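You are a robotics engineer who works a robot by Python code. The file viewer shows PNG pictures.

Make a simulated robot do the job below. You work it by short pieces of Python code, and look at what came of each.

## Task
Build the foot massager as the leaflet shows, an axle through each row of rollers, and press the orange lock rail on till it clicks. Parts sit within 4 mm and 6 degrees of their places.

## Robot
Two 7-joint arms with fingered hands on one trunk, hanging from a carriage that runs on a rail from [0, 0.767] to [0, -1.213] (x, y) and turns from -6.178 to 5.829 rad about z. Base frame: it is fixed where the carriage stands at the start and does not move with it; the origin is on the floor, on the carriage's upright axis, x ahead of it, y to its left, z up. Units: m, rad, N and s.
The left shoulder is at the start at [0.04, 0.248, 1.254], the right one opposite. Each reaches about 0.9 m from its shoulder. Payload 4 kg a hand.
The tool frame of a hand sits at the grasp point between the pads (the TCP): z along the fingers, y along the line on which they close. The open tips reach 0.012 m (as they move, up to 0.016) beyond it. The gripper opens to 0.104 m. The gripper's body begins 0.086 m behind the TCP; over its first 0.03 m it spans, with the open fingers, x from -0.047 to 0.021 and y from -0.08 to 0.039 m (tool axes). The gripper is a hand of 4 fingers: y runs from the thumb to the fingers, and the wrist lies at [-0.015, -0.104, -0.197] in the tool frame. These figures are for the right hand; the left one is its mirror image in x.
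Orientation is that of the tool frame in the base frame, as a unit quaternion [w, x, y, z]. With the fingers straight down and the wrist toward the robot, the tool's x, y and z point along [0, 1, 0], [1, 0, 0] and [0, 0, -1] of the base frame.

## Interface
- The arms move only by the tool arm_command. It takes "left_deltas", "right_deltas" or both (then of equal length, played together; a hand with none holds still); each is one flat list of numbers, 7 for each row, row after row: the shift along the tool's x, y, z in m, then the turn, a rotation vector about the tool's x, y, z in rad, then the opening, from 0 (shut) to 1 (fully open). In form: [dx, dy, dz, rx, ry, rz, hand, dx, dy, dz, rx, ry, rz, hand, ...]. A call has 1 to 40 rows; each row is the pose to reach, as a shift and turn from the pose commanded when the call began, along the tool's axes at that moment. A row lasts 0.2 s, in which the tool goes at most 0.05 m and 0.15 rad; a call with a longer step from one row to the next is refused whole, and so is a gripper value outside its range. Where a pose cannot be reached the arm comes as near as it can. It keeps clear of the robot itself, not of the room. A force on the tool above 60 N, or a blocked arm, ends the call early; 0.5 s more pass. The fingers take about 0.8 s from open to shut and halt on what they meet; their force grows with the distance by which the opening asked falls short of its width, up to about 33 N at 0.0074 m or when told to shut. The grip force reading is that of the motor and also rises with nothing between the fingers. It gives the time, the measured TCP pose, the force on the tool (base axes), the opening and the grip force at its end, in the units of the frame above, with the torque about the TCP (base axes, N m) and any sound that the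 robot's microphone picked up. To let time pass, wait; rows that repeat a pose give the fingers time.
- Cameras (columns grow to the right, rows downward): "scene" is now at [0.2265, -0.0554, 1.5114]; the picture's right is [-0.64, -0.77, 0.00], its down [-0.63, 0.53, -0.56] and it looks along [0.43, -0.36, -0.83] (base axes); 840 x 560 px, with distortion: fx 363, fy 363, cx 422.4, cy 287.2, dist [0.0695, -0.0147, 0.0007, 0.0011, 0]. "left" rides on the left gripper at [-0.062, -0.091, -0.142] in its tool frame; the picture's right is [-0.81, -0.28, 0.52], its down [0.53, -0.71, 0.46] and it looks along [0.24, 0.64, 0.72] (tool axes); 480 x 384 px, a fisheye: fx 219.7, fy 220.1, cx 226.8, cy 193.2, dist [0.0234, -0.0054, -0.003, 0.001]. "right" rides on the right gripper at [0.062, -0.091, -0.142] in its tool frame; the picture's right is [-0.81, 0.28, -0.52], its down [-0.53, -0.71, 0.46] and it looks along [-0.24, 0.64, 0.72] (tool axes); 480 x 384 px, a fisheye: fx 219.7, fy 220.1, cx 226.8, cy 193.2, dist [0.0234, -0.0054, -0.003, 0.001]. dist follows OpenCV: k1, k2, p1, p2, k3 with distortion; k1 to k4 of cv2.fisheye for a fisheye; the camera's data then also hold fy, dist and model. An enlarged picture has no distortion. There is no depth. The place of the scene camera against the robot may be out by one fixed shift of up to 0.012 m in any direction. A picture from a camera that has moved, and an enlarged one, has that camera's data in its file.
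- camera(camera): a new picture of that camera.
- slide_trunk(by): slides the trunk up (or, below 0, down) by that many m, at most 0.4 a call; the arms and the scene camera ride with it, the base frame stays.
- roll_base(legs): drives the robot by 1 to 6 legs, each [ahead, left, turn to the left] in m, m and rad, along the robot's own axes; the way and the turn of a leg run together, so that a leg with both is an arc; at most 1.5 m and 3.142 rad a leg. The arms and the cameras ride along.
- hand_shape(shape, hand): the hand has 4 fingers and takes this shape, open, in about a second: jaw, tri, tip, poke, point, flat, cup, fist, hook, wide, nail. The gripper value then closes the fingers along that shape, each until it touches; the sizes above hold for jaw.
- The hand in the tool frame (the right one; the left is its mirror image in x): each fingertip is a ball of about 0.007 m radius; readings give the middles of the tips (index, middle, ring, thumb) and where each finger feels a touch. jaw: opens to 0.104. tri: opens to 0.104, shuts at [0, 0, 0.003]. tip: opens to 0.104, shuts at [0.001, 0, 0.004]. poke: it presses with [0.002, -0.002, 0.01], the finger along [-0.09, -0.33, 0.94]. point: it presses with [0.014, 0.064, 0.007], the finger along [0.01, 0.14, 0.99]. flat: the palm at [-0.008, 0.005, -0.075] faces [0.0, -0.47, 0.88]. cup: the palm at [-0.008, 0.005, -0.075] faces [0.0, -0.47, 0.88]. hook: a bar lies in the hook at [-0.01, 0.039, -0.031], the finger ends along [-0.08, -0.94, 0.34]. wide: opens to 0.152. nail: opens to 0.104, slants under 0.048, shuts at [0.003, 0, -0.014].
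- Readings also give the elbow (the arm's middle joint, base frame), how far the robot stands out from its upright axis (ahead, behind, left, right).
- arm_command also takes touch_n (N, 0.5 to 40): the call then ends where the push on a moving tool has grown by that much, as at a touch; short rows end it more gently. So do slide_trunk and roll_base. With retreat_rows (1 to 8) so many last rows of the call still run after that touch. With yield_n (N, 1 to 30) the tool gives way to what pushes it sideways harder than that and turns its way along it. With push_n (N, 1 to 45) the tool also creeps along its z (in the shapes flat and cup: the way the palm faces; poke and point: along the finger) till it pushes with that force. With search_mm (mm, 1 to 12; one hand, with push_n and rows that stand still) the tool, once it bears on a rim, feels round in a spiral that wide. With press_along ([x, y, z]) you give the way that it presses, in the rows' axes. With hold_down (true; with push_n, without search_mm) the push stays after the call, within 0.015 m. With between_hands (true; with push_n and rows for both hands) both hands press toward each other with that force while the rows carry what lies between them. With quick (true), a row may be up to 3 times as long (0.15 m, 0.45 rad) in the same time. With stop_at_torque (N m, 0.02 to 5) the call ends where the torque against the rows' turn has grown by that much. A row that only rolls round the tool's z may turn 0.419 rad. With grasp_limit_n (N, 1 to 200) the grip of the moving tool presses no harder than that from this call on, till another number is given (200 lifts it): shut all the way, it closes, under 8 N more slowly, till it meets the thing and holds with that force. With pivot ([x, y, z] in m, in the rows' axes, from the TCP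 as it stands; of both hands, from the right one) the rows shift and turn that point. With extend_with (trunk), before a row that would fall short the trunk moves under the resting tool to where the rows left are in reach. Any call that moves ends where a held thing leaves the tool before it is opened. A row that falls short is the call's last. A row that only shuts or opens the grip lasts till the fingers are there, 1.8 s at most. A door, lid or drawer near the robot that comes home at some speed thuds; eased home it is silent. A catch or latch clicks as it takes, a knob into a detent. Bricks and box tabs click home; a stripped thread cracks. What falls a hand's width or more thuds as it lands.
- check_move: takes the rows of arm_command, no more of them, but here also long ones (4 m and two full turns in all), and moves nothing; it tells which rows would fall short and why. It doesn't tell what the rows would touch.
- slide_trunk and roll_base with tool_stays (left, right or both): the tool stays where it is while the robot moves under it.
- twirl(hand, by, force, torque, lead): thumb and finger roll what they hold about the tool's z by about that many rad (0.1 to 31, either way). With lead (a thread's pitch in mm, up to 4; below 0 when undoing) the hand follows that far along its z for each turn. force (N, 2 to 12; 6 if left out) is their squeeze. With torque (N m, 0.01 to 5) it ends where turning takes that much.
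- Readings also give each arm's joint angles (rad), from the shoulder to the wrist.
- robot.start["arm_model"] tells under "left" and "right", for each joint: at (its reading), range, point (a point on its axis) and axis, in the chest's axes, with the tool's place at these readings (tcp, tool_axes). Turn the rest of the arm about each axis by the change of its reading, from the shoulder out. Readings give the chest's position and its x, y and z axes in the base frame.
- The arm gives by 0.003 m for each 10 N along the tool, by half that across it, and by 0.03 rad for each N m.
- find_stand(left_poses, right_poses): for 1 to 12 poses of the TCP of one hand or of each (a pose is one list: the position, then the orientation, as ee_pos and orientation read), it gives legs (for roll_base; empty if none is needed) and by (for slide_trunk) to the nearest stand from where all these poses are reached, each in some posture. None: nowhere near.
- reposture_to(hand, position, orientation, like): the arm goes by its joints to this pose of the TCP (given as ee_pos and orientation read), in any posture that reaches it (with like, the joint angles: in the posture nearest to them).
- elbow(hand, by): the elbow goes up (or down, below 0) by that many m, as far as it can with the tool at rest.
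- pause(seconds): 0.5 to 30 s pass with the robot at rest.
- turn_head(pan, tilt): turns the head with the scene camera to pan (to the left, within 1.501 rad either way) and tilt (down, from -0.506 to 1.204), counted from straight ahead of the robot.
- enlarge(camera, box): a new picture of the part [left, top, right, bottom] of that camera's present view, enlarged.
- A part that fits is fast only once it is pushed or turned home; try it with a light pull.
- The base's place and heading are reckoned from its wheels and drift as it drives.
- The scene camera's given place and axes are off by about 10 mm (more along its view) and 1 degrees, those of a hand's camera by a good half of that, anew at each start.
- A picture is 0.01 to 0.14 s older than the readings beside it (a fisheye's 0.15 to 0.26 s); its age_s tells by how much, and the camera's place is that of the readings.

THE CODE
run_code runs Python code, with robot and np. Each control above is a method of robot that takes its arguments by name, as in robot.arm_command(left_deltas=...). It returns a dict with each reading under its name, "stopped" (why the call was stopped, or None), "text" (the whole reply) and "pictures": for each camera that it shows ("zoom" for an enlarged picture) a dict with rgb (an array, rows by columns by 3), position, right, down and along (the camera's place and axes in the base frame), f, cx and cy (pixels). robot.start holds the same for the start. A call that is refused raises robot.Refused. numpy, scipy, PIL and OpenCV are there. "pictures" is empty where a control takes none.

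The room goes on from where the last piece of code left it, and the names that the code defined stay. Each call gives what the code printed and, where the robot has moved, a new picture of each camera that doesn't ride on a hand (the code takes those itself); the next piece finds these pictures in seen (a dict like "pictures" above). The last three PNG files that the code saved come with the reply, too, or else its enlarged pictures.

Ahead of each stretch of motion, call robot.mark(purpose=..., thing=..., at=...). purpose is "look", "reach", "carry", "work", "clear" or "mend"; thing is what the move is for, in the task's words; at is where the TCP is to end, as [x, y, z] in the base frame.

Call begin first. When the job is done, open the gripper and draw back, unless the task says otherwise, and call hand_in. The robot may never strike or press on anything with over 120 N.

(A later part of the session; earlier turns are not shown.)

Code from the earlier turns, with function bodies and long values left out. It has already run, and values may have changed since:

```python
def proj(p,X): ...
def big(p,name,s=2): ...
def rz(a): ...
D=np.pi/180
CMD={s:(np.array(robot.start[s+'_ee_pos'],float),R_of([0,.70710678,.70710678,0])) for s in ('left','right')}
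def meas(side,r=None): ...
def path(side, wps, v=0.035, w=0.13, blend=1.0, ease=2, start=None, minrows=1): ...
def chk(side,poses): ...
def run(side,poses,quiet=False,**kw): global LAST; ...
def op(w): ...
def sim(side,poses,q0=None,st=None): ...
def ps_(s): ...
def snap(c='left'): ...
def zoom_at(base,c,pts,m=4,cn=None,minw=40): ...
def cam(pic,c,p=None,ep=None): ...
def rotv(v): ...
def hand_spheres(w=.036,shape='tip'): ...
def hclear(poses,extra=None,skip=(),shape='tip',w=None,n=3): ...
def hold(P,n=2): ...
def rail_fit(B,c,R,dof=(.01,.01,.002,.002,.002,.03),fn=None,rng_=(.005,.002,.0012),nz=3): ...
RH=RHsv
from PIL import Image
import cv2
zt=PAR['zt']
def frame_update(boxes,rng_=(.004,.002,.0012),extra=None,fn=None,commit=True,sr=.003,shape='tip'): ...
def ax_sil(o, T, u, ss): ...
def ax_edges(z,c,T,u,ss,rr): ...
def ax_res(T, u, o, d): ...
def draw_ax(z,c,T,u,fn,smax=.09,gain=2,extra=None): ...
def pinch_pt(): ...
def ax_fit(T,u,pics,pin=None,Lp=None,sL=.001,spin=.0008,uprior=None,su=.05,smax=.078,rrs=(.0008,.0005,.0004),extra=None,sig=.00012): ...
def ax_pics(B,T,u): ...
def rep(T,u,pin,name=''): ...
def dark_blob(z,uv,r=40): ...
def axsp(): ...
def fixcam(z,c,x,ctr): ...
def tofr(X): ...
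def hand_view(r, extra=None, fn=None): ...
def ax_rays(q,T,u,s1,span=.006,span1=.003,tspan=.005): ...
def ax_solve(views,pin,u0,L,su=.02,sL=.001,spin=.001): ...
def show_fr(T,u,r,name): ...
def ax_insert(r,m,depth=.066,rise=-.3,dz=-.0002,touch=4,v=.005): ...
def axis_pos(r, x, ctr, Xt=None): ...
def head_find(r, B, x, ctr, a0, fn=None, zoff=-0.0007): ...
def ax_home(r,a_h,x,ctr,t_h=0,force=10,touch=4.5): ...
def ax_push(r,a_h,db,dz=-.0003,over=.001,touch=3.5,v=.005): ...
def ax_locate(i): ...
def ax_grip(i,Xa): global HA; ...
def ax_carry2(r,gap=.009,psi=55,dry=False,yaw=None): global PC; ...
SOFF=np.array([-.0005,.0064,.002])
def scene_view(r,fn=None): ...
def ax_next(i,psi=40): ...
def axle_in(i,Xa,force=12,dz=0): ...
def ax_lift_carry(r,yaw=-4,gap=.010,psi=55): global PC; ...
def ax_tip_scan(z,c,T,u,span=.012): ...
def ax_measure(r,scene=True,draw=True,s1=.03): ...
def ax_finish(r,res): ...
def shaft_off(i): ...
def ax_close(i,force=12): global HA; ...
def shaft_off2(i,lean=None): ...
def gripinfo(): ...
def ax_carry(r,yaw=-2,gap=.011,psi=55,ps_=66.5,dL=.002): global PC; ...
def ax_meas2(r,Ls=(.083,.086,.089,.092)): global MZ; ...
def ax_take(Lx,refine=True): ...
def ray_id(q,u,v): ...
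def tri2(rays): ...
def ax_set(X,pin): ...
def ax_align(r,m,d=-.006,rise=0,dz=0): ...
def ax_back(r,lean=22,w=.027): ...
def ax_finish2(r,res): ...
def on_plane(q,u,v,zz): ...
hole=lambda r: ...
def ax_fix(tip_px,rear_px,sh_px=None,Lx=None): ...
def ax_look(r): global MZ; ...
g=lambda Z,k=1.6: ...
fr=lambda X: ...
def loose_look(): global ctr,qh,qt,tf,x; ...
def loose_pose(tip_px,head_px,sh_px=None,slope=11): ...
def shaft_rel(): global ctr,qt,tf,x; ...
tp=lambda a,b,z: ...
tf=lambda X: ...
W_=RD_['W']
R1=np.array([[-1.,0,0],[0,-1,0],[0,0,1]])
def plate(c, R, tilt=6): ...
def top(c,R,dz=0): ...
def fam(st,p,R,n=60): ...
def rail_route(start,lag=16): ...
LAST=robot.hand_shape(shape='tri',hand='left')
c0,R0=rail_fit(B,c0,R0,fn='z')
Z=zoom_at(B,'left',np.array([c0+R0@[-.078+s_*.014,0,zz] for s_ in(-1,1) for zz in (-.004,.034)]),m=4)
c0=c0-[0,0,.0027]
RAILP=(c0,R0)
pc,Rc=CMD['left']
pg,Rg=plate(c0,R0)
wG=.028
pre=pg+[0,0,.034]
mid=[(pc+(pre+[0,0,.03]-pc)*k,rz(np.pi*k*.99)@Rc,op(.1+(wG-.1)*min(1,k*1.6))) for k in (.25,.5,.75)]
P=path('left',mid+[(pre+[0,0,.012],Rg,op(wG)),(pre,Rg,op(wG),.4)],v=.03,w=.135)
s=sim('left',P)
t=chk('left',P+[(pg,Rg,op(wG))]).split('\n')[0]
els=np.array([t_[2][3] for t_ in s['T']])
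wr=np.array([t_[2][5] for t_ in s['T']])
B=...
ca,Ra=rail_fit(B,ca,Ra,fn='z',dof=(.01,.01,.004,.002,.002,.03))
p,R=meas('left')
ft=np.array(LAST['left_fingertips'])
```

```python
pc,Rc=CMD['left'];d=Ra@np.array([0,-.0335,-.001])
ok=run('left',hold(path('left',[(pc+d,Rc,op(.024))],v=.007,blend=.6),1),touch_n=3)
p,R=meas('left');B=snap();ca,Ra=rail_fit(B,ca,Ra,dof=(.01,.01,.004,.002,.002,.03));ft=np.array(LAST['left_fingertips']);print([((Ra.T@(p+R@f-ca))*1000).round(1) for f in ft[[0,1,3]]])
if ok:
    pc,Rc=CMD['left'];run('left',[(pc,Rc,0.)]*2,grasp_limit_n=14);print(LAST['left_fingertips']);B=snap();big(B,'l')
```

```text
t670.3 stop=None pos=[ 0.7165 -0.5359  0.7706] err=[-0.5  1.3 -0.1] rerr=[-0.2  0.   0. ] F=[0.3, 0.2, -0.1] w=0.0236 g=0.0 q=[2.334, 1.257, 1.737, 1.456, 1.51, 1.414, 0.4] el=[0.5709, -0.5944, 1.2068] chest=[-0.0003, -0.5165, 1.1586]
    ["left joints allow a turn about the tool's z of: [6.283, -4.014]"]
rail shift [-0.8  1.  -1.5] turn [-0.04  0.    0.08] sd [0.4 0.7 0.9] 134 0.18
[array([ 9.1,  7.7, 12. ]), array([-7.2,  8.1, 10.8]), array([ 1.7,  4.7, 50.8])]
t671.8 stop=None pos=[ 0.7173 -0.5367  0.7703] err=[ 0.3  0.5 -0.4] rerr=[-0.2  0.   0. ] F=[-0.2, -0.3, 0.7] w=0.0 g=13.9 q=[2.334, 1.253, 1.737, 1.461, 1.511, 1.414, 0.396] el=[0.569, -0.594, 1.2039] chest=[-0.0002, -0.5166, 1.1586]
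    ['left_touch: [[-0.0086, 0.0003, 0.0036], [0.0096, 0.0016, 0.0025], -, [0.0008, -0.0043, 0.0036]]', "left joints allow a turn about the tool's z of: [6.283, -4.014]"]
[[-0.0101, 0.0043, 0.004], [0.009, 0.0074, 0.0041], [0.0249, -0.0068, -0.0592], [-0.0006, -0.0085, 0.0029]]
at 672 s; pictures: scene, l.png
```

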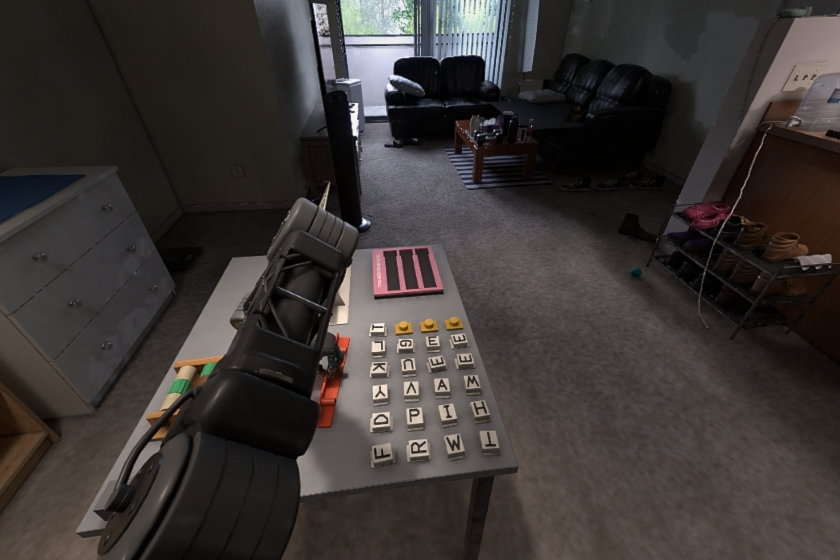

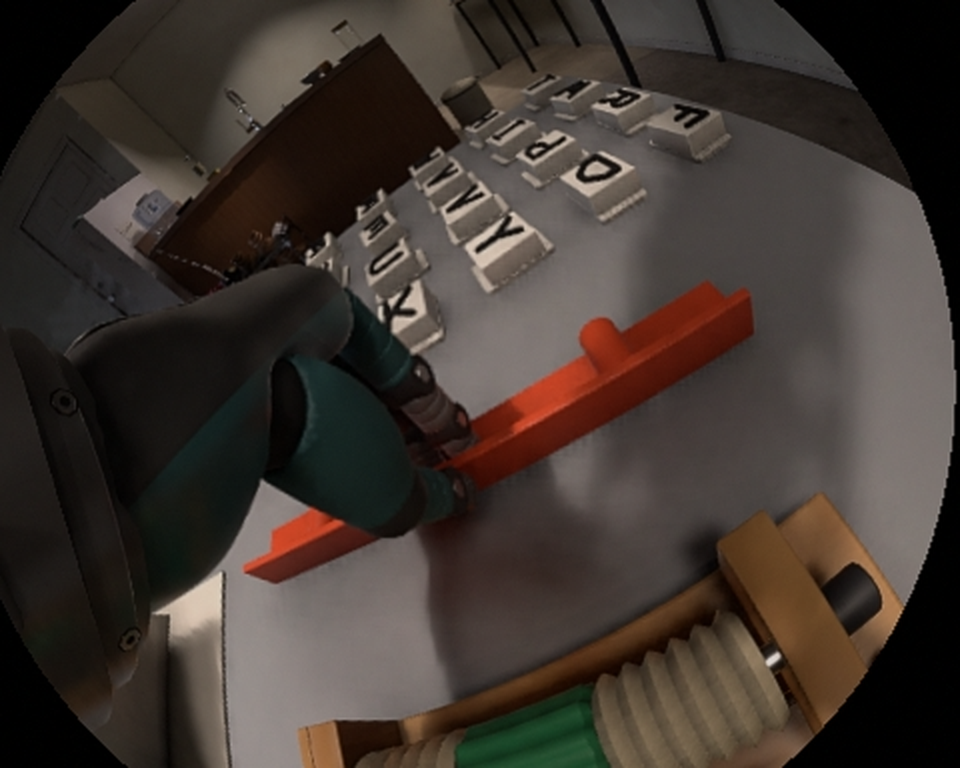

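```python
def rail_in_hand(cg,Rg_,fn='z',rng_=(.008,.005,.003,.002,.0012),dof=(.01,.01,.006,.08,.08,.1)):
    global RH
    B=snap();cc,RR=rail_fit(B,cg,Rg_,fn=fn,rng_=rng_,dof=dof);cc,RR=rail_fit(B,cc,RR,fn=fn,dof=dof);p,R=meas('left');RH=(R.T@(cc-p),R.T@RR)
    ft=np.array(LAST['left_fingertips']);print('tips in rail',[((RR.T@(p+R@f-cc))*1000).round(1) for f in ft[[0,1,3]]])
    print('rail',cc.round(4),'yaw',round(np.degrees(np.arctan2(-RR[1,0],-RR[0,0])),2),'pitch',round(np.degrees(np.arcsin(RR[2,0])),2),'roll from upright',round(np.degrees(np.arctan2(RR[2,1],RR[2,2])),1));return cc,RR,B
cb,Rb,B=rail_in_hand(ca,rz(-3*D)@Ra);print(RH[0]*1000,RH[1].round(3))
```

```text
rail shift [-2.  -0.3  2.9] turn [-0.45  0.68 -0.76] sd [0.5 1.4 1.8] 124 0.06
rail shift [-0. -0. -0.] turn [-0.02 -0.01 -0.02] sd [0.5 1.4 1.7] 124 0.06
tips in rail [array([10.4,  2.8, 25.2]), array([-8.9,  3.2, 23.3]), array([ 1.7,  2.7, 38.6])]
rail [ 0.7152 -0.5672  0.7642] yaw -4.99 pitch 0.66 roll from upright 90.6
[-1.30643213 29.68044498  9.37800002] [[-0.998  0.012  0.061]
 [-0.059  0.098 -0.993]
 [-0.017 -0.995 -0.097]]
at 672 s; pictures: z.png
```

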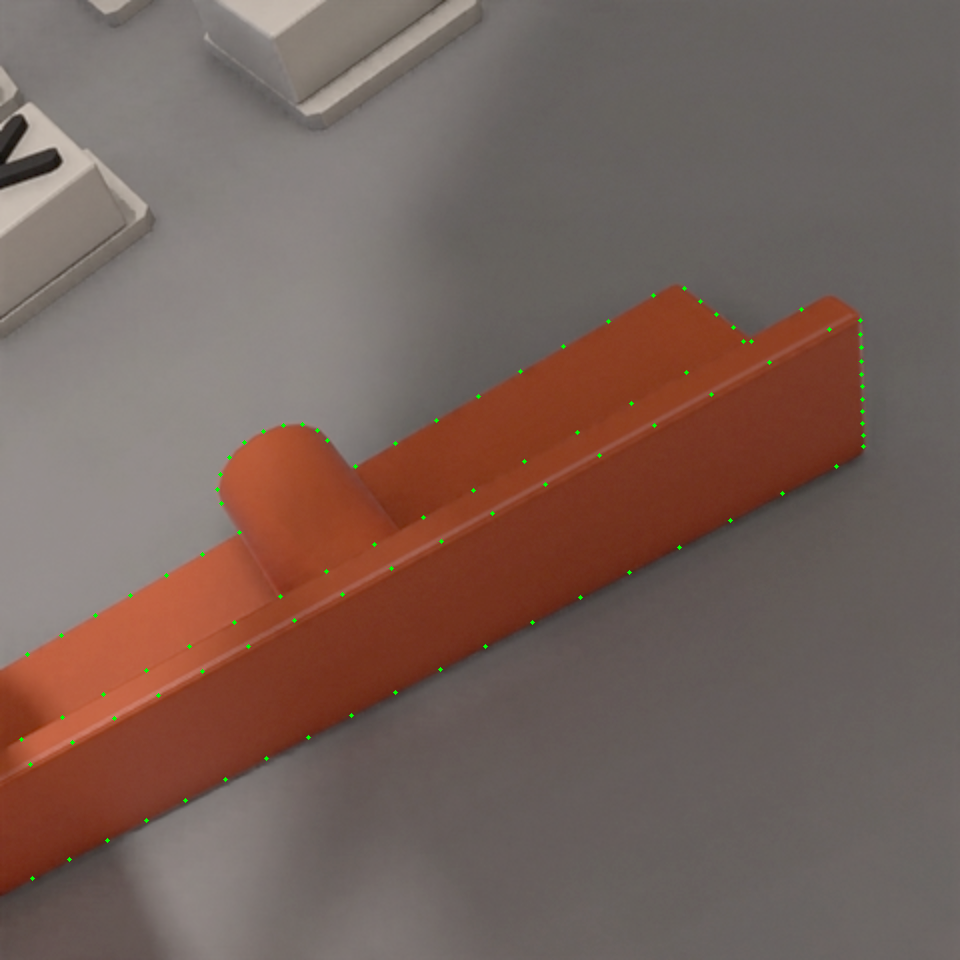

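```python
RAILP=None
def hand_for(c,R): Rt=R@RH[1].T;return c-Rt@RH[0],Rt
def railsp():
    S=[]
    for a in np.linspace(-.13,.13,14):
        for b,z_ in ((-.0098,.003),(-.0098,.017),(-.0098,.031),(.0098,.031)): S.append((*(RH[0]+RH[1]@[a,b,z_]),.003))
    for a in (-.078,.078):
        for th in np.arange(0,6.28,1.05): S.append((*(RH[0]+RH[1]@[a+.006*np.cos(th),.006*np.sin(th),.002]),.002))
    return np.array(S)
def rail_at(roll,yaw,foot):
    R=rz(yaw*D)@R1@rotv(np.array([roll*D,0,0]));return foot-R@[0,-W_,0],R
print(rail_at(90,-5,np.zeros(3))[1].round(2),Rb.round(2))
p,R=meas('left');pc,Rc=CMD['left'];eoff=(pc-p)*.5
f0=cb+Rb@[0,-W_,0];f1=np.array([.716,-.481,zt+.007]);wp=[]
for k,h in ((0,.008),(.25,.010),(.5,.010),(.75,.007),(1,0)):
    ph,Rh_=hand_for(*rail_at(90.6+(12-90.6)*k,-5*(1-k),f0+(f1-f0)*k+[0,0,h]));wp.append((ph+eoff,Rh_,None,.35 if k==0 else 1))
P=path('left',wp,v=.02,w=.09,blend=.7);s=sim('left',P);t=chk('left',P).split('\n')[0];print(len(P),ps_(s),t)
print(hclear(P[2:],shape='tri',w=.004,n=4));print(hclear(P[2:],shape='tri',w=.004,extra=railsp(),n=4))
els=np.array([t_[2][3] for t_ in s['T']]);wr=np.array([t_[2][5] for t_ in s['T']]);print(els.max(0).round(2),wr.max(0).round(2),wr.min(0).round(2))
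```

```text
[[-1.   -0.    0.09]
 [ 0.09 -0.    1.  ]
 [ 0.    1.    0.  ]] [[-1.    0.01  0.09]
 [ 0.09  0.01  1.  ]
 [ 0.01  1.   -0.01]]
18 {'e': np.float64(0.0002), 'm': 0.47, 'c': 0.125, 'q': array([1.45, 0.54, 2.1 , 1.56, 1.01, 0.8 , 1.38]), 'el': array([ 0.45, -0.8 ,  1.11]), 'dq': 0.1} every row is in reach
[(14, 'table', 15, 2), (37, 'base', 15, 17), (39, 'r52', 15, 4), (41, 'r53', 15, 4)]
[(8, 'table', 15, 27), (19, 'nearwall', 15, 69), (22, 'farwall', 15, 45), (24, 'base', 15, 75)]
[ 0.57 -0.6   1.25] [ 0.73 -0.41  1.02] [ 0.72 -0.65  0.95]
at 672 s; pictures: scene
```

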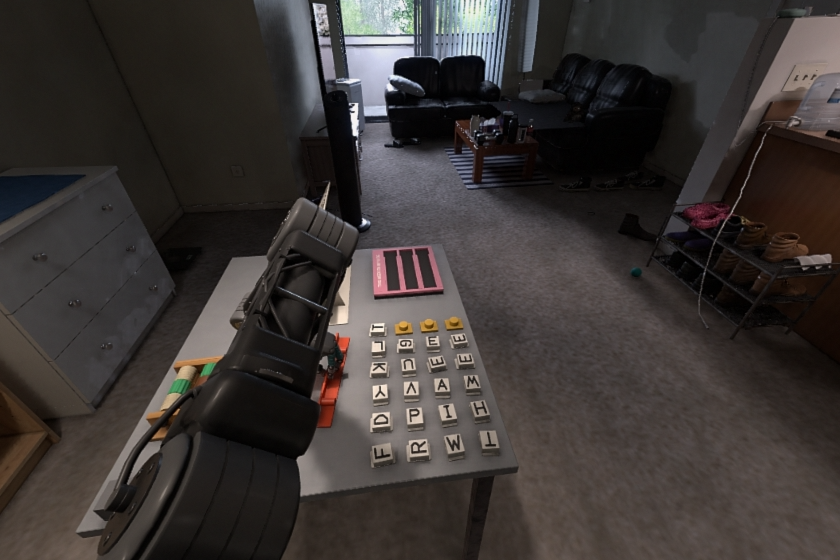

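```python
robot.mark(purpose='mend',thing='orange lock rail',at=P[-1][0].tolist())
ok=run('left',hold(P,2));print(LAST['left_fingertips'])
p,R=meas('left');cb,Rb,B=rail_in_hand(p+R@RH[0],R@RH[1]);big(B,'l');print(RH[0]*1000,RH[1].round(3))
```

```text
t676.3 stop=None pos=[ 0.7149 -0.4922  0.7905] err=[-0.3  0.6 -1.1] rerr=[ 0.1 -0.1 -0.1] F=[-0.9, 0.0, -1.1] w=0.0 g=14.0 q=[1.44, 0.539, 2.1, 1.559, 1.021, 0.798, 1.381] el=[0.445, -0.805, 1.11] chest=[-0.0003, -0.5165, 1.1586]
    ['left_touch: [[-0.0093, -0.001, 0.0043], [0.0092, 0.0018, 0.0036], -, [-0.001, -0.0045, 0.0041]]', "left joints allow a turn about the tool's z of: [1.745, -1.396]"]
[[-0.0096, 0.0042, 0.0048], [0.007, 0.0068, 0.004], [0.0247, -0.0046, -0.0662], [-0.0017, -0.0102, 0.0033]]
rail shift [-1.3 -1.1  0.9] turn [-0.51  2.83 -1.97] sd [0.4 1.5 1.7] 124 0.05
rail shift [0.1 0.  0.1] turn [-0.02 -0.02  0.07] sd [0.5 1.5 1.7] 122 0.05
tips in rail [array([ 9.9,  1.2, 24. ]), array([-6.9,  2.1, 23.4]), array([ 3.7,  1.4, 39.2])]
rail [ 0.7143 -0.4932  0.7604] yaw -1.99 pitch 2.66 roll from upright 12.5
[-2.51870218 28.94260408  8.09187754] [[-0.993 -0.01   0.115]
 [-0.116  0.086 -0.99 ]
 [-0.    -0.996 -0.087]]
at 676 s; pictures: scene, z.png, l.png
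```

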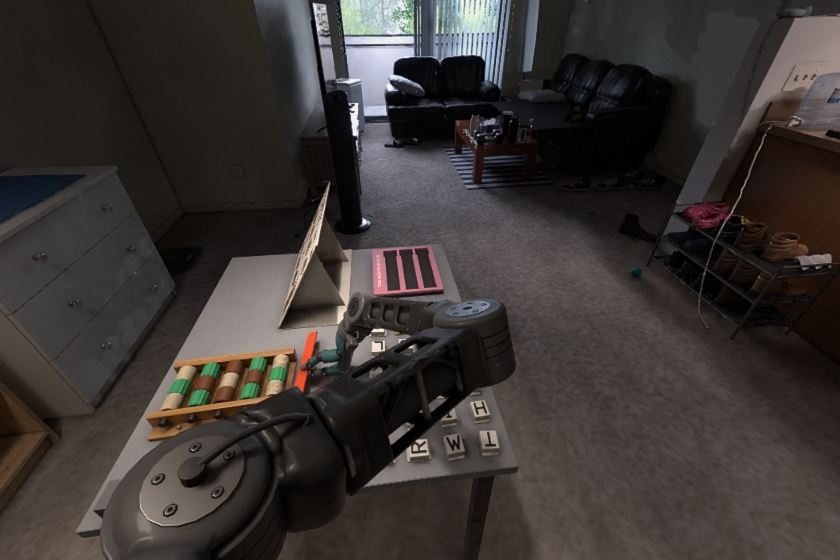

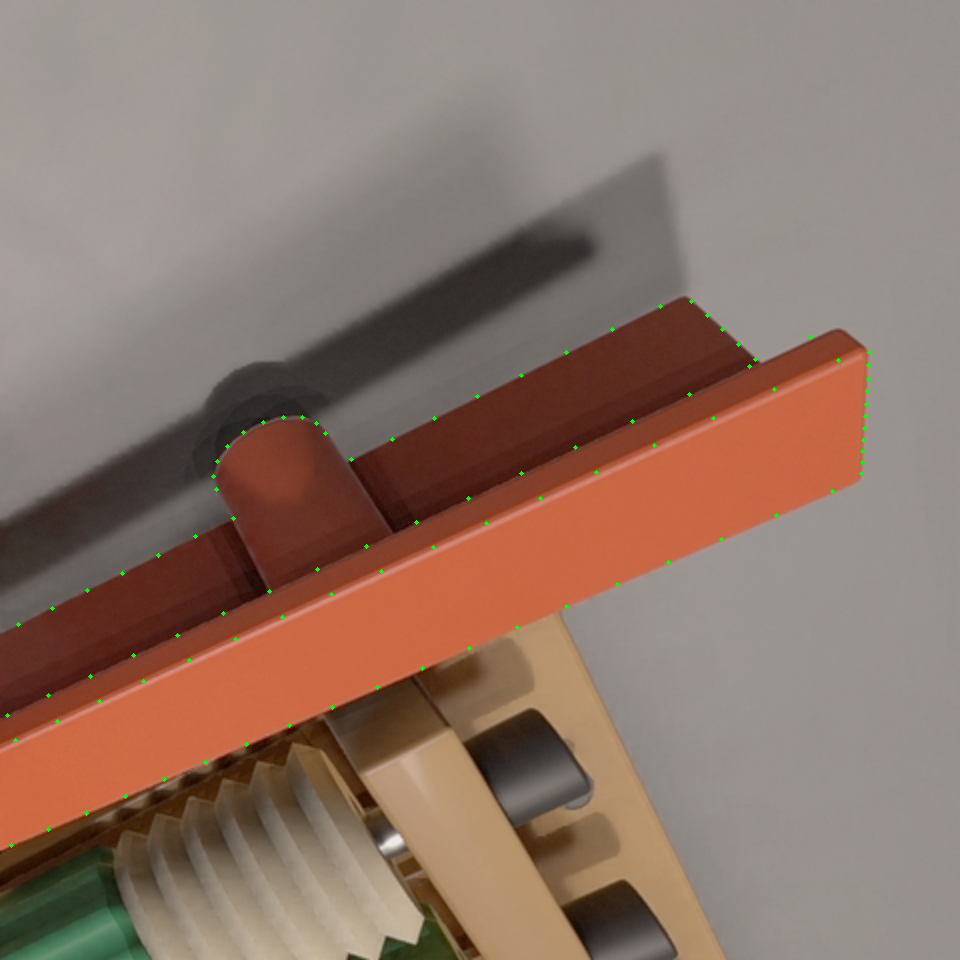

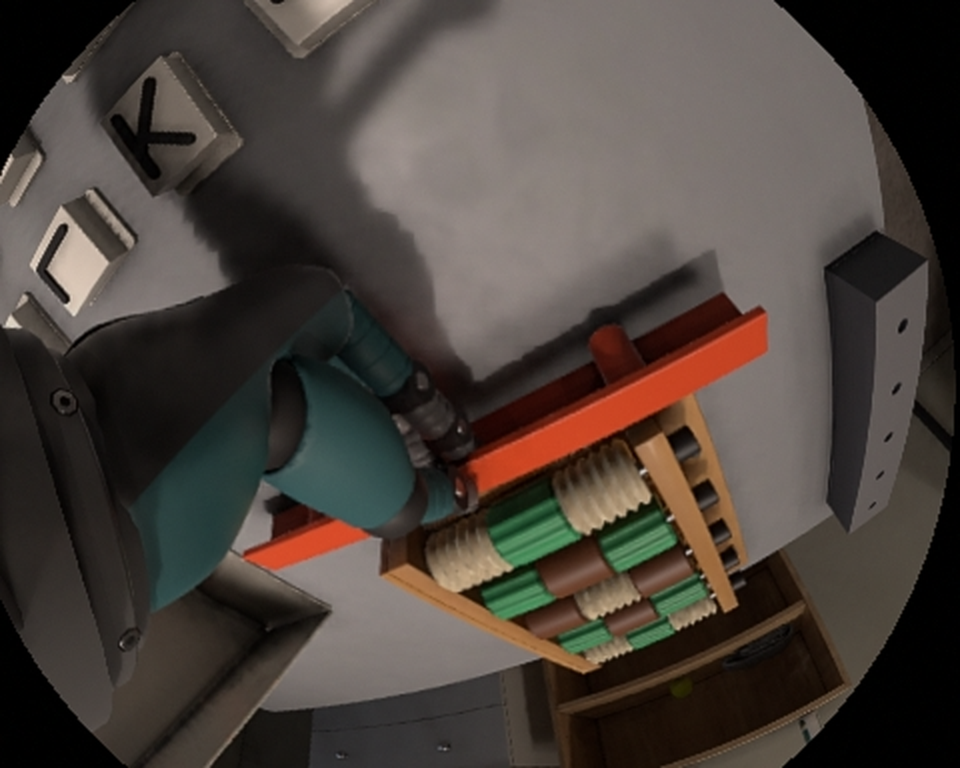

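```python
x=frame_update([[170,190,400,350],[290,190,400,320]],rng_=(.005,.003,.002,.0012),shape='tri',commit=False,extra=railsp(),fn='z')
ztab=zt+x[2];print('boss bottoms above table',[round((min((cb+Rb@[a,b,0])[2] for b in (-.0082,.0082))-ztab)*1000,1) for a in (-.078,.078)])
p,R=meas('left');pc,Rc=CMD['left']
for roll in (4,6,8):
    Rn=rz(-2*D)@R1@rotv(np.array([roll*D,0,0]));cn=np.array([cb[0],cb[1]-.001,ztab+.0082*np.sin(roll*D)]);ph,Rh_=hand_for(cn,Rn)
    print(roll,((ph-p)*1000).round(1),hclear([(ph-[0,0,x[2]],Rh_,0)],shape='tri',w=.002,n=1),hclear([(ph-[0,0,x[2]],Rh_,0)],shape='tri',w=.014,n=1),Rh_[:,2].round(2))
```

```text
shift [ 0.7 -2.3 -1.6] turn [-0.04 -0.07  0.1 ] sd [0.1 0.5 0.2] 329 pts, med 0.07
boss bottoms above table [np.float64(5.8), np.float64(13.0)]
4 [ -1.6  -5.4 -10.8] [(-2, 'table', 0, 2)] [(-5, 'table', 0, 2)] [ 0.03  0.99 -0.16]
6 [ -1.5  -4.4 -10.4] [(0, 'table', 0, 2)] [(-3, 'table', 0, 2)] [ 0.03  0.98 -0.19]
8 [ -1.5  -3.3 -10. ] [(2, 'table', 0, 2)] [(-1, 'table', 0, 2)] [ 0.03  0.97 -0.22]
at 676 s; pictures: z.png
```

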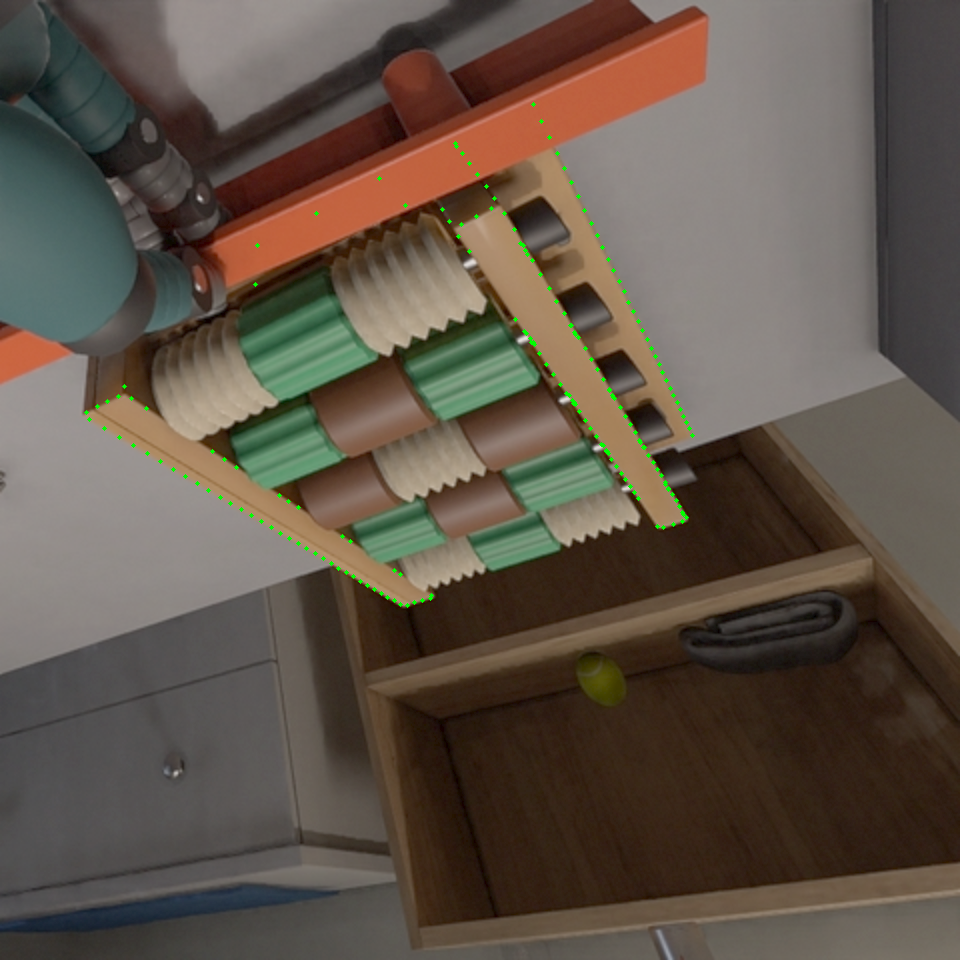

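```python
S=snap('scene');Sp=hand_spheres(.002,'tri');Xs=p+Sp[:,:3]@R.T
Z=zoom_at(S,'scene',Xs[[0,2,3,4,6,7,8,9]]+SOFF,m=12,cn='scene0');cq=cam(Z,'scene0');im=cv2.resize(g(Z,1.6),None,fx=1.5,fy=1.5,interpolation=cv2.INTER_CUBIC)
uv=proj(cq,Xs+SOFF)*1.5
for k,((a,b),r_,X) in enumerate(zip(uv,Sp[:,3],Xs)):
    if k in (0,1,2,3,4,5,6,8,9,14,15,16): cv2.circle(im,(int(a),int(b)),int(1.5*r_*cq['f']/((X-cq['position'])@cq['along'])),(255,255,0),1);cv2.putText(im,str(k),(int(a),int(b)),0,.5,(255,0,0))
Image.fromarray(im).save('s.png');print(cq['position'],cq['along'])
```

```text
[ 0.10307342 -0.68478862  1.46832358] [ 0.79569266 -0.0995263  -0.59746773]
at 676 s; pictures: s.png
```

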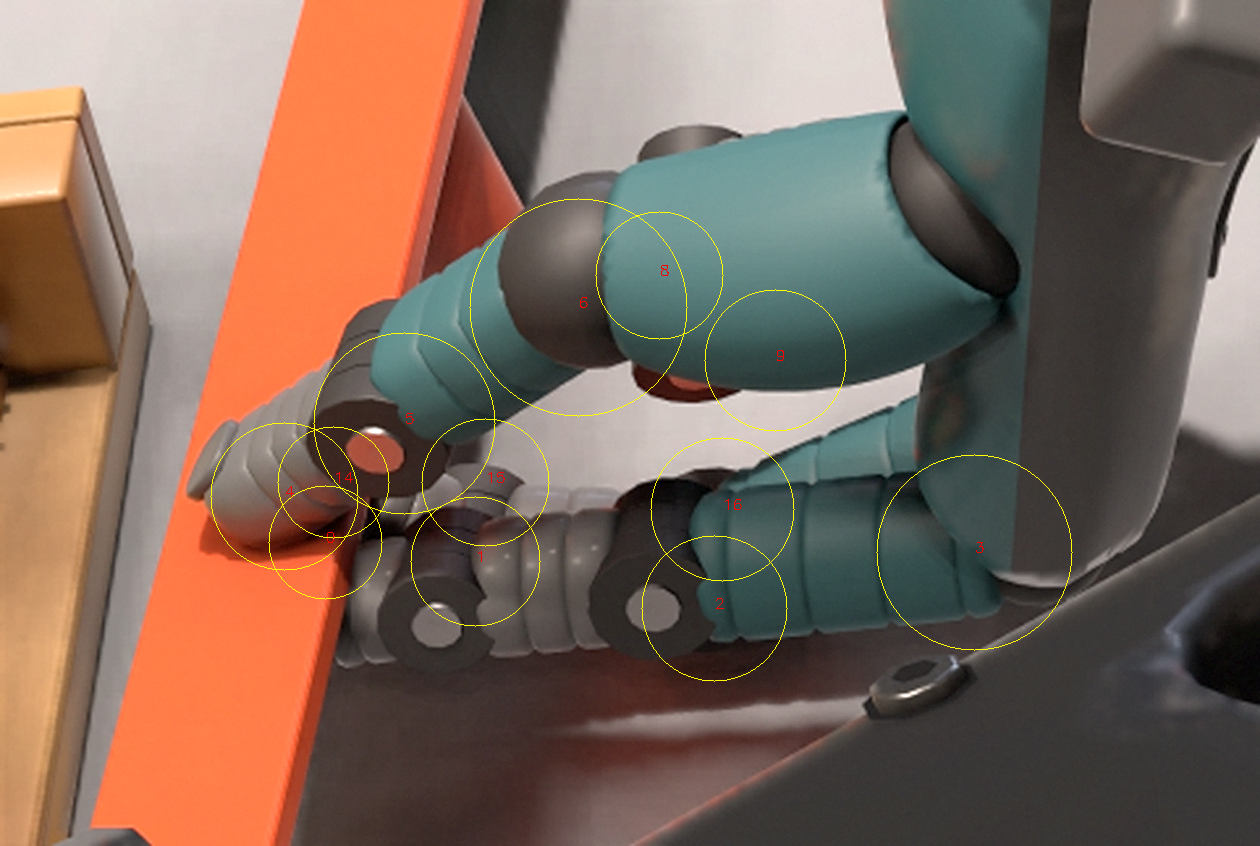

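```python
roll=7;Rn=rz(-1*D)@R1@rotv(np.array([roll*D,0,0]));cn=np.array([cb[0],cb[1]-.001,ztab+.0082*np.sin(roll*D)]);ph,Rh_=hand_for(cn,Rn)
dR=Rh_@R.T;pe=pc+(ph-p);Re=dR@Rc
P=path('left',[(pe+[0,0,.005],Re,None,1),(pe+[0,0,-.0005],Re,None,.5)],v=.005,w=.05,blend=.5);print(len(P))
robot.mark(purpose='mend',thing='orange lock rail',at=pe.tolist())
ok=run('left',hold(P,2),touch_n=2.5);print(LAST['left_fingertips'],LAST.get('left_mean force'))
p,R=meas('left');cb,Rb,B=rail_in_hand(p+R@RH[0],R@RH[1])
x=frame_update([[170,190,400,350],[290,190,400,320]],rng_=(.005,.003,.002,.0012),shape='tri',commit=False,extra=railsp())
ztab=zt+x[2];print('boss bottoms above table',[round((min((cb+Rb@[a,b,0])[2] for b in (-.0082,.0082))-ztab)*1000,1) for a in (-.078,.078)])
S=snap('scene');Z=zoom_at(S,'scene',Xs[[0,2,3,4,6,7,8,9]]+SOFF,m=12,cn='scene0');Image.fromarray(g(Z,1.6)).save('s.png')
```

```text
6
!! ended short stopped in row 5 (left hand): the force on the tool changed by as much as was asked; the commanded pose now lies on the row's line, as far along as the tool got [-0.6  1.1  4.8]
t677.7 stop=stopped in row 5 (left hand): the force on the tool changed by as much as was asked; the commanded pose now lies on the row's line, as far along as the tool got pos=[ 0.7132 -0.4956  0.7857] err=[0. 0. 0.] rerr=[0. 0. 0.] F=[0.4, -1.0, -0.3] w=0.0 g=13.7 q=[1.347, 0.483, 2.103, 1.527, 0.997, 0.812, 1.508] el=[0.4323, -0.8082, 1.0835] chest=[-0.0002, -0.5166, 1.1586]
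    ['left_touch: [[-0.0099, -0.0012, 0.0051], [0.0093, 0.0008, 0.004], -, [-0.0018, -0.0048, 0.0038]]', "left joints allow a turn about the tool's z of: [1.571, -1.396]", "stopped in row 5 (left hand): the force on the tool changed by as much as was asked; the commanded pose now lies on the row's line, as far along as the tool got"]
[[-0.0096, 0.0042, 0.0048], [0.007, 0.0068, 0.004], [0.0247, -0.0046, -0.0662], [-0.0017, -0.0102, 0.0033]] None
rail shift [ 1.2 -1.6 -0.2] turn [-0.28 -1.18  0.59] sd [0.4 1.6 1.5] 122 0.05
rail shift [-0.  -0.2  0.3] turn [ 0.03 -0.15 -0.11] sd [0.4 1.6 1.5] 124 0.07
tips in rail [array([10.6, -0.5, 24.3]), array([-6.2,  0.4, 23.3]), array([ 4. , -0.2, 39.5])]
rail [ 0.7152 -0.4959  0.7557] yaw -0.51 pitch -1.07 roll from upright 8.0
shift [ 1.  -4.  -1.5] turn [ 0.   -0.13  0.07] sd [0.1 0.6 0.2] 362 pts, med 0.09
boss bottoms above table [np.float64(6.7), np.float64(3.8)]
at 678 s; pictures: scene, z.png, s.png
```

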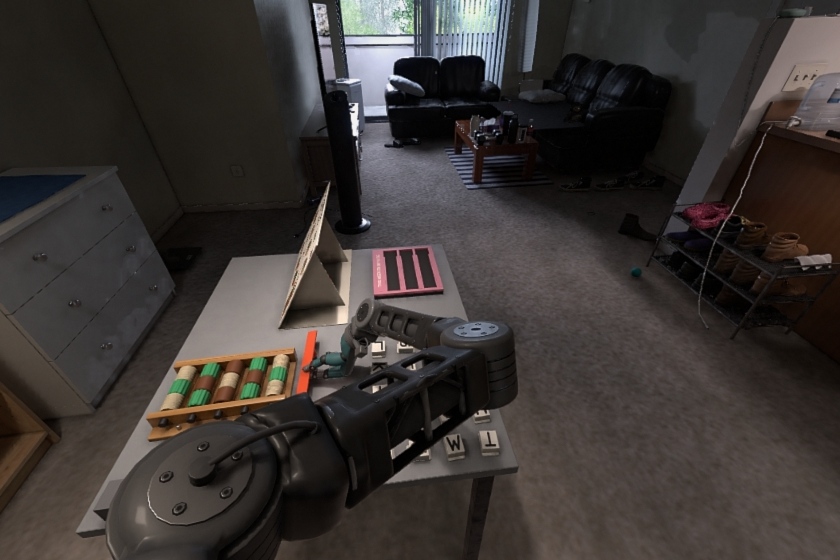

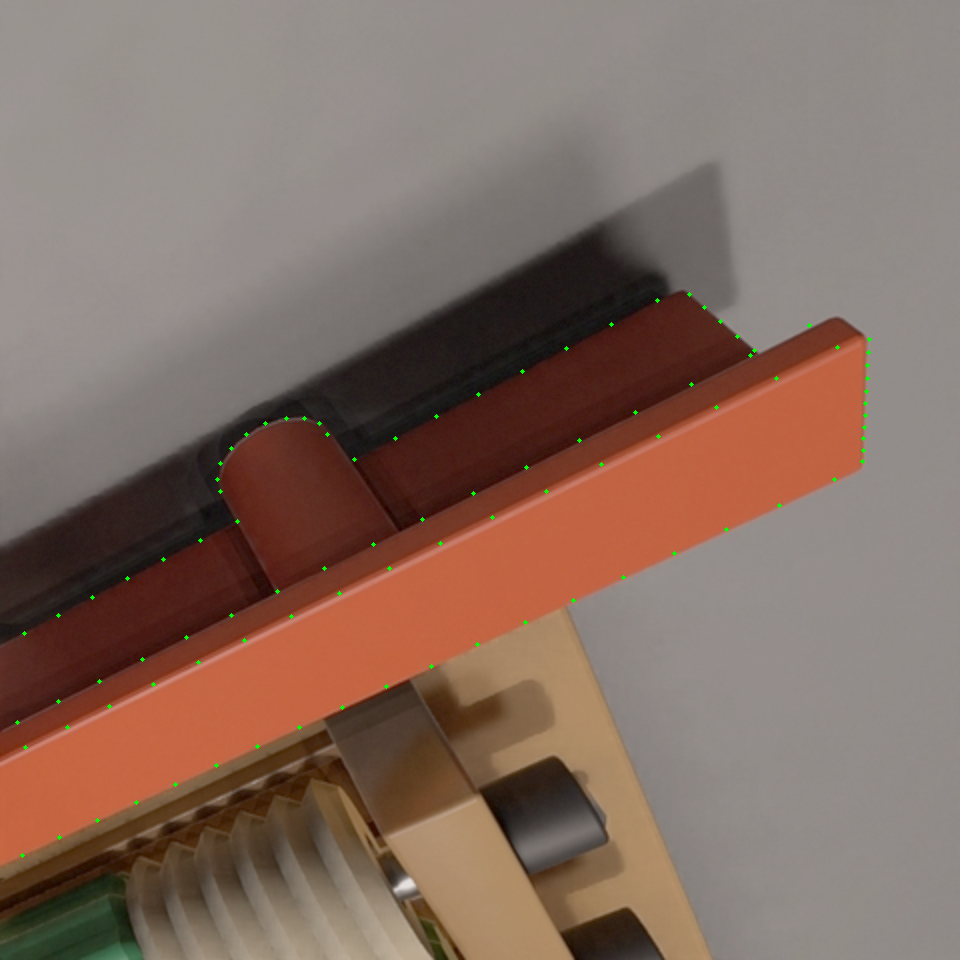

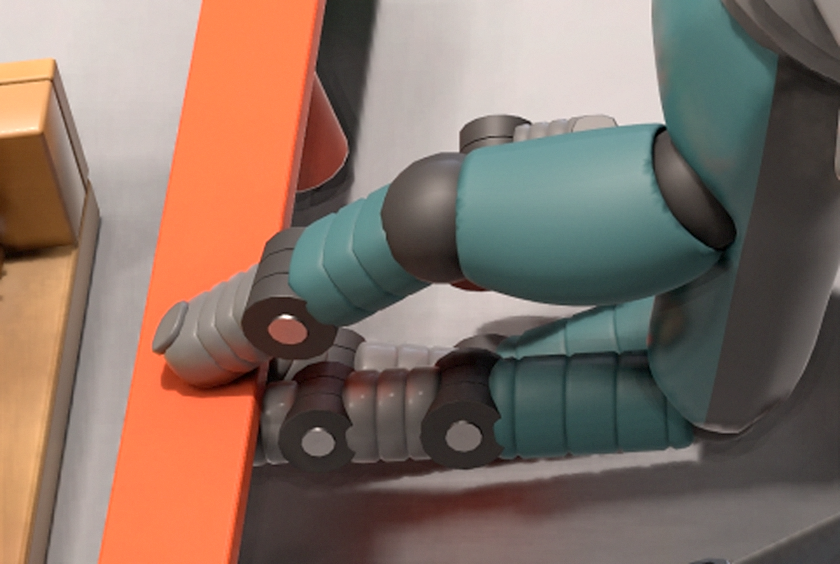

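```python
pc,Rc=CMD['left'];p,R=meas('left')
P=[(pc+[0,0,-.0015*k],Rc,0.) for k in (1,2,3)]
ok=run('left',hold(P,3),touch_n=4);print(LAST['left_fingertips'],LAST.get('left_mean force'),LAST['left_torque'])
p,R=meas('left');cb,Rb,B=rail_in_hand(p+R@RH[0],R@RH[1])
x=frame_update([[170,190,400,350],[290,190,400,320]],rng_=(.005,.003,.002,.0012),shape='tri',commit=False,extra=railsp())
ztab=zt+x[2];print('boss bottoms above table',[round((min((cb+Rb@[a,b,0])[2] for b in (-.0082,.0082))-ztab)*1000,1) for a in (-.078,.078)])
S=snap('scene');Z=zoom_at(S,'scene',Xs[[0,2,3,4,6,7,8,9]]+SOFF,m=12,cn='scene0');Image.fromarray(g(Z,1.6)).save('s.png')
```

```text
!! ended short stopped in row 3 (left hand): the force on the tool changed by as much as was asked; the commanded pose now lies on the row's line, as far along as the tool got [ 0.3 -0.2  4.2]
t678.9 stop=stopped in row 3 (left hand): the force on the tool changed by as much as was asked; the commanded pose now lies on the row's line, as far along as the tool got pos=[ 0.7135 -0.4958  0.7854] err=[0. 0. 0.] rerr=[0. 0. 0.] F=[-0.4, 0.1, 0.8] w=0.0 g=13.9 q=[1.34, 0.48, 2.103, 1.524, 0.995, 0.815, 1.515] el=[0.4276, -0.8083, 1.0811] chest=[-0.0002, -0.5166, 1.1586]
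    ['left_touch: [[-0.0101, -0.001, 0.0038], [0.0087, 0.0009, 0.0043], -, [-0.0022, -0.005, 0.0035]]', "left joints allow a turn about the tool's z of: [1.571, -1.396]", "stopped in row 3 (left hand): the force on the tool changed by as much as was asked; the commanded pose now lies on the row's line, as far along as the tool got"]
[[-0.0093, 0.0026, 0.0046], [0.0081, 0.0046, 0.0044], [0.0247, -0.0046, -0.0662], [-0.0017, -0.0102, 0.0033]] None [-0.09, 0.0, -0.01]
rail shift [-0.9  1.6 -0.1] turn [-0.14 -0.5   0.37] sd [0.5 1.6 1.5] 124 0.06
rail shift [-0.1  0.  -0. ] turn [-0.01 -0.03 -0.02] sd [0.4 1.6 1.5] 126 0.06
tips in rail [array([ 9.1,  1.2, 25.9]), array([-8.4,  1.6, 25.4]), array([ 2.6,  1.5, 39.4])]
rail [ 0.7145 -0.4943  0.7553] yaw -0.13 pitch -1.76 roll from upright 7.9
shift [-0.5 -2.6 -1.6] turn [ 0.04 -0.08  0.18] sd [0.1 0.6 0.2] 382 pts, med 0.09
boss bottoms above table [np.float64(7.4), np.float64(2.6)]
at 679 s; pictures: scene, z.png, s.png
```

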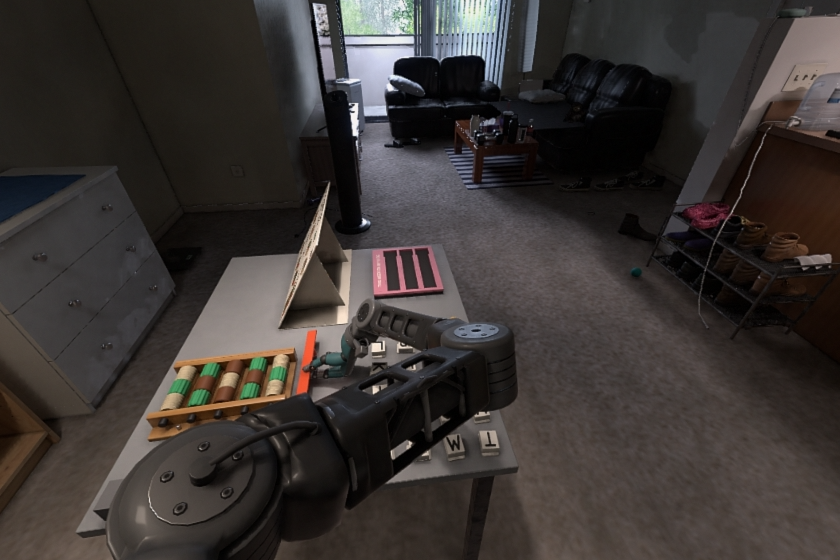

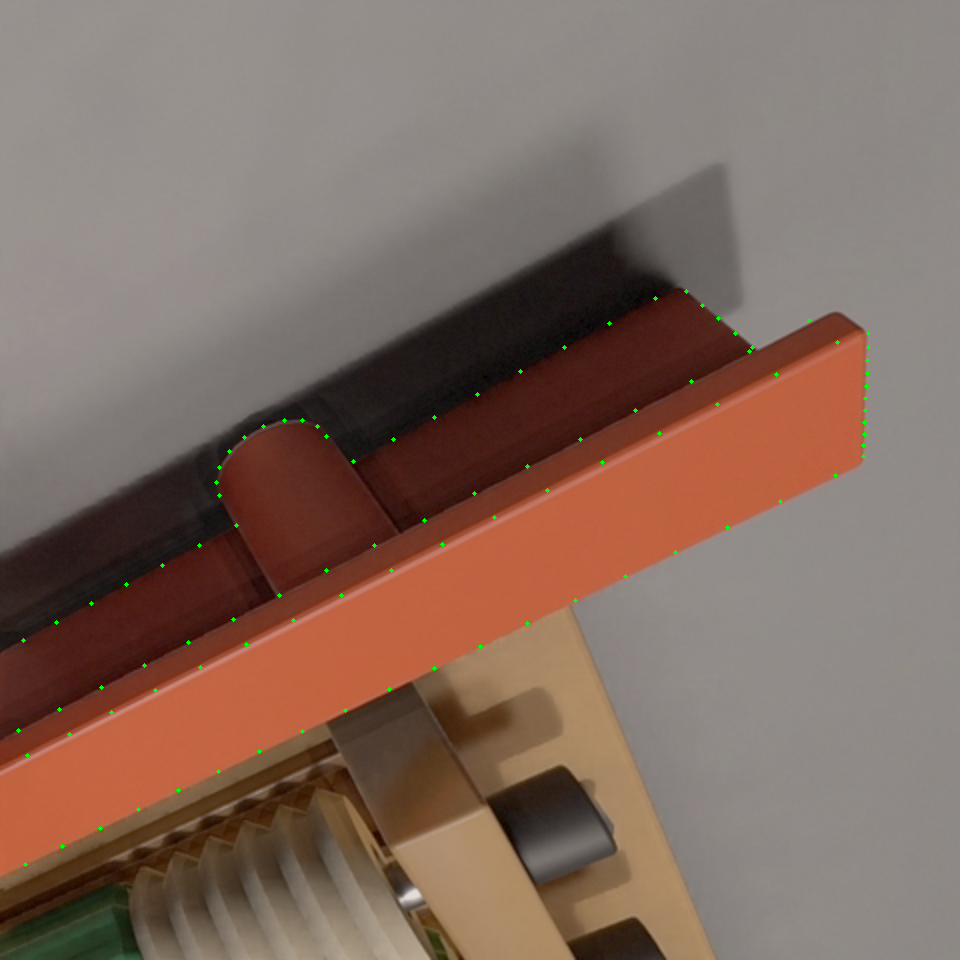

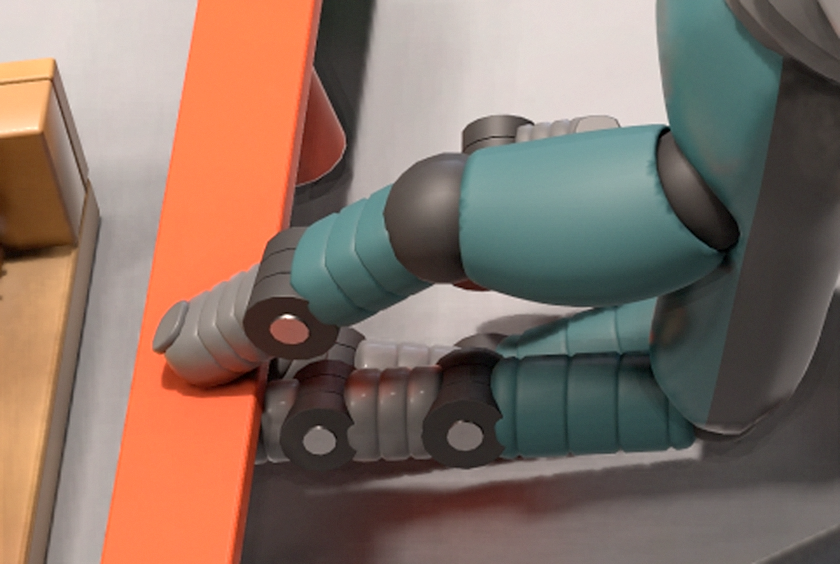

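```python
pc,Rc=CMD['left'];p,R=meas('left');pt=np.array([0,-.002,.004]);Xp=pc+Rc@pt
dR=rotv(np.array([-8*D,0,0]))@rotv(np.array([0,1.2*D,0]));print('rail x after',(dR@Rb)[:,0].round(3),'tool z',(dR@Rc)[:,2].round(2))
Re=dR@Rc;pe=Xp-Re@pt
P=path('left',[(pe+[0,0,.0005],Re,None,1),(pe+[0,0,-.005],Re,None,.5)],v=.004,w=.05,blend=.5);print(len(P))
ok=run('left',hold(P,3),touch_n=3.5);print(LAST['left_fingertips'],LAST.get('left_mean force'),LAST['left_torque'])
def rail_state():
    global cb,Rb,B,ztab,x
    p,R=meas('left');cb,Rb,B=rail_in_hand(p+R@RH[0],R@RH[1])
    x=frame_update([[170,190,400,350],[290,190,400,320]],rng_=(.005,.003,.002,.0012),shape='tri',commit=False,extra=railsp())
    ztab=zt+x[2];print('boss bottoms above table',[round((min((cb+Rb@[a,b,0])[2] for b in (-.0082,.0082))-ztab)*1000,1) for a in (-.078,.078)])
    S=snap('scene');Z=zoom_at(S,'scene',Xs[[0,2,3,4,6,7,8,9]]+SOFF,m=12,cn='scene0');Image.fromarray(g(Z,1.6)).save('s.png')
rail_state()
```

```text
rail x after [-1.     0.001 -0.01 ] tool z [ 0.01  0.94 -0.35]
7
!! ended short stopped in row 8 (left hand): the force on the tool changed by as much as was asked; the commanded pose now lies on the row's line, as far along as the tool got [ 1.3 -1.1  2. ]
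t681.1 stop=stopped in row 8 (left hand): the force on the tool changed by as much as was asked; the commanded pose now lies on the row's line, as far along as the tool got pos=[ 0.7148 -0.497   0.783 ] err=[0. 0. 0.] rerr=[0. 0. 0.] F=[-0.2, 0.5, 0.6] w=0.0 g=14.2 q=[1.464, 0.55, 2.11, 1.574, 1.063, 0.771, 1.365] el=[0.4468, -0.803, 1.1173] chest=[-0.0002, -0.5166, 1.1586]
    ['left_touch: [[-0.0088, -0.0007, 0.0043], [0.0087, 0.0013, 0.0021], -, [-0.0019, -0.0061, 0.0048]]', "left joints allow a turn about the tool's z of: [1.92, -1.396]", "stopped in row 8 (left hand): the force on the tool changed by as much as was asked; the commanded pose now lies on the row's line, as far along as the tool got"]
[[-0.0093, 0.0026, 0.0046], [0.0081, 0.0046, 0.0044], [0.0247, -0.0046, -0.0662], [-0.0017, -0.0102, 0.0033]] None [-0.02, 0.0, 0.03]
rail shift [-0.6  1.2  1.4] turn [ 0.03  0.41 -0.12] sd [0.4 1.4 1.8] 124 0.06
rail shift [-0.  -0.1  0. ] turn [ 0.03 -0.02 -0.04] sd [0.4 1.4 1.8] 126 0.06
tips in rail [array([ 8.7,  2. , 24.2]), array([-8.8,  2.3, 23.8]), array([ 2.3,  2.2, 37.7])]
rail [ 0.7146 -0.4983  0.7543] yaw -0.36 pitch -0.26 roll from upright 15.4
shift [ 1.3 -2.  -1. ] turn [-0.01 -0.02  0.12] sd [0.1 0.4 0.2] 360 pts, med 0.07
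boss bottoms above table [np.float64(2.7), np.float64(2.0)]
at 681 s; pictures: scene, z.png, s.png
```

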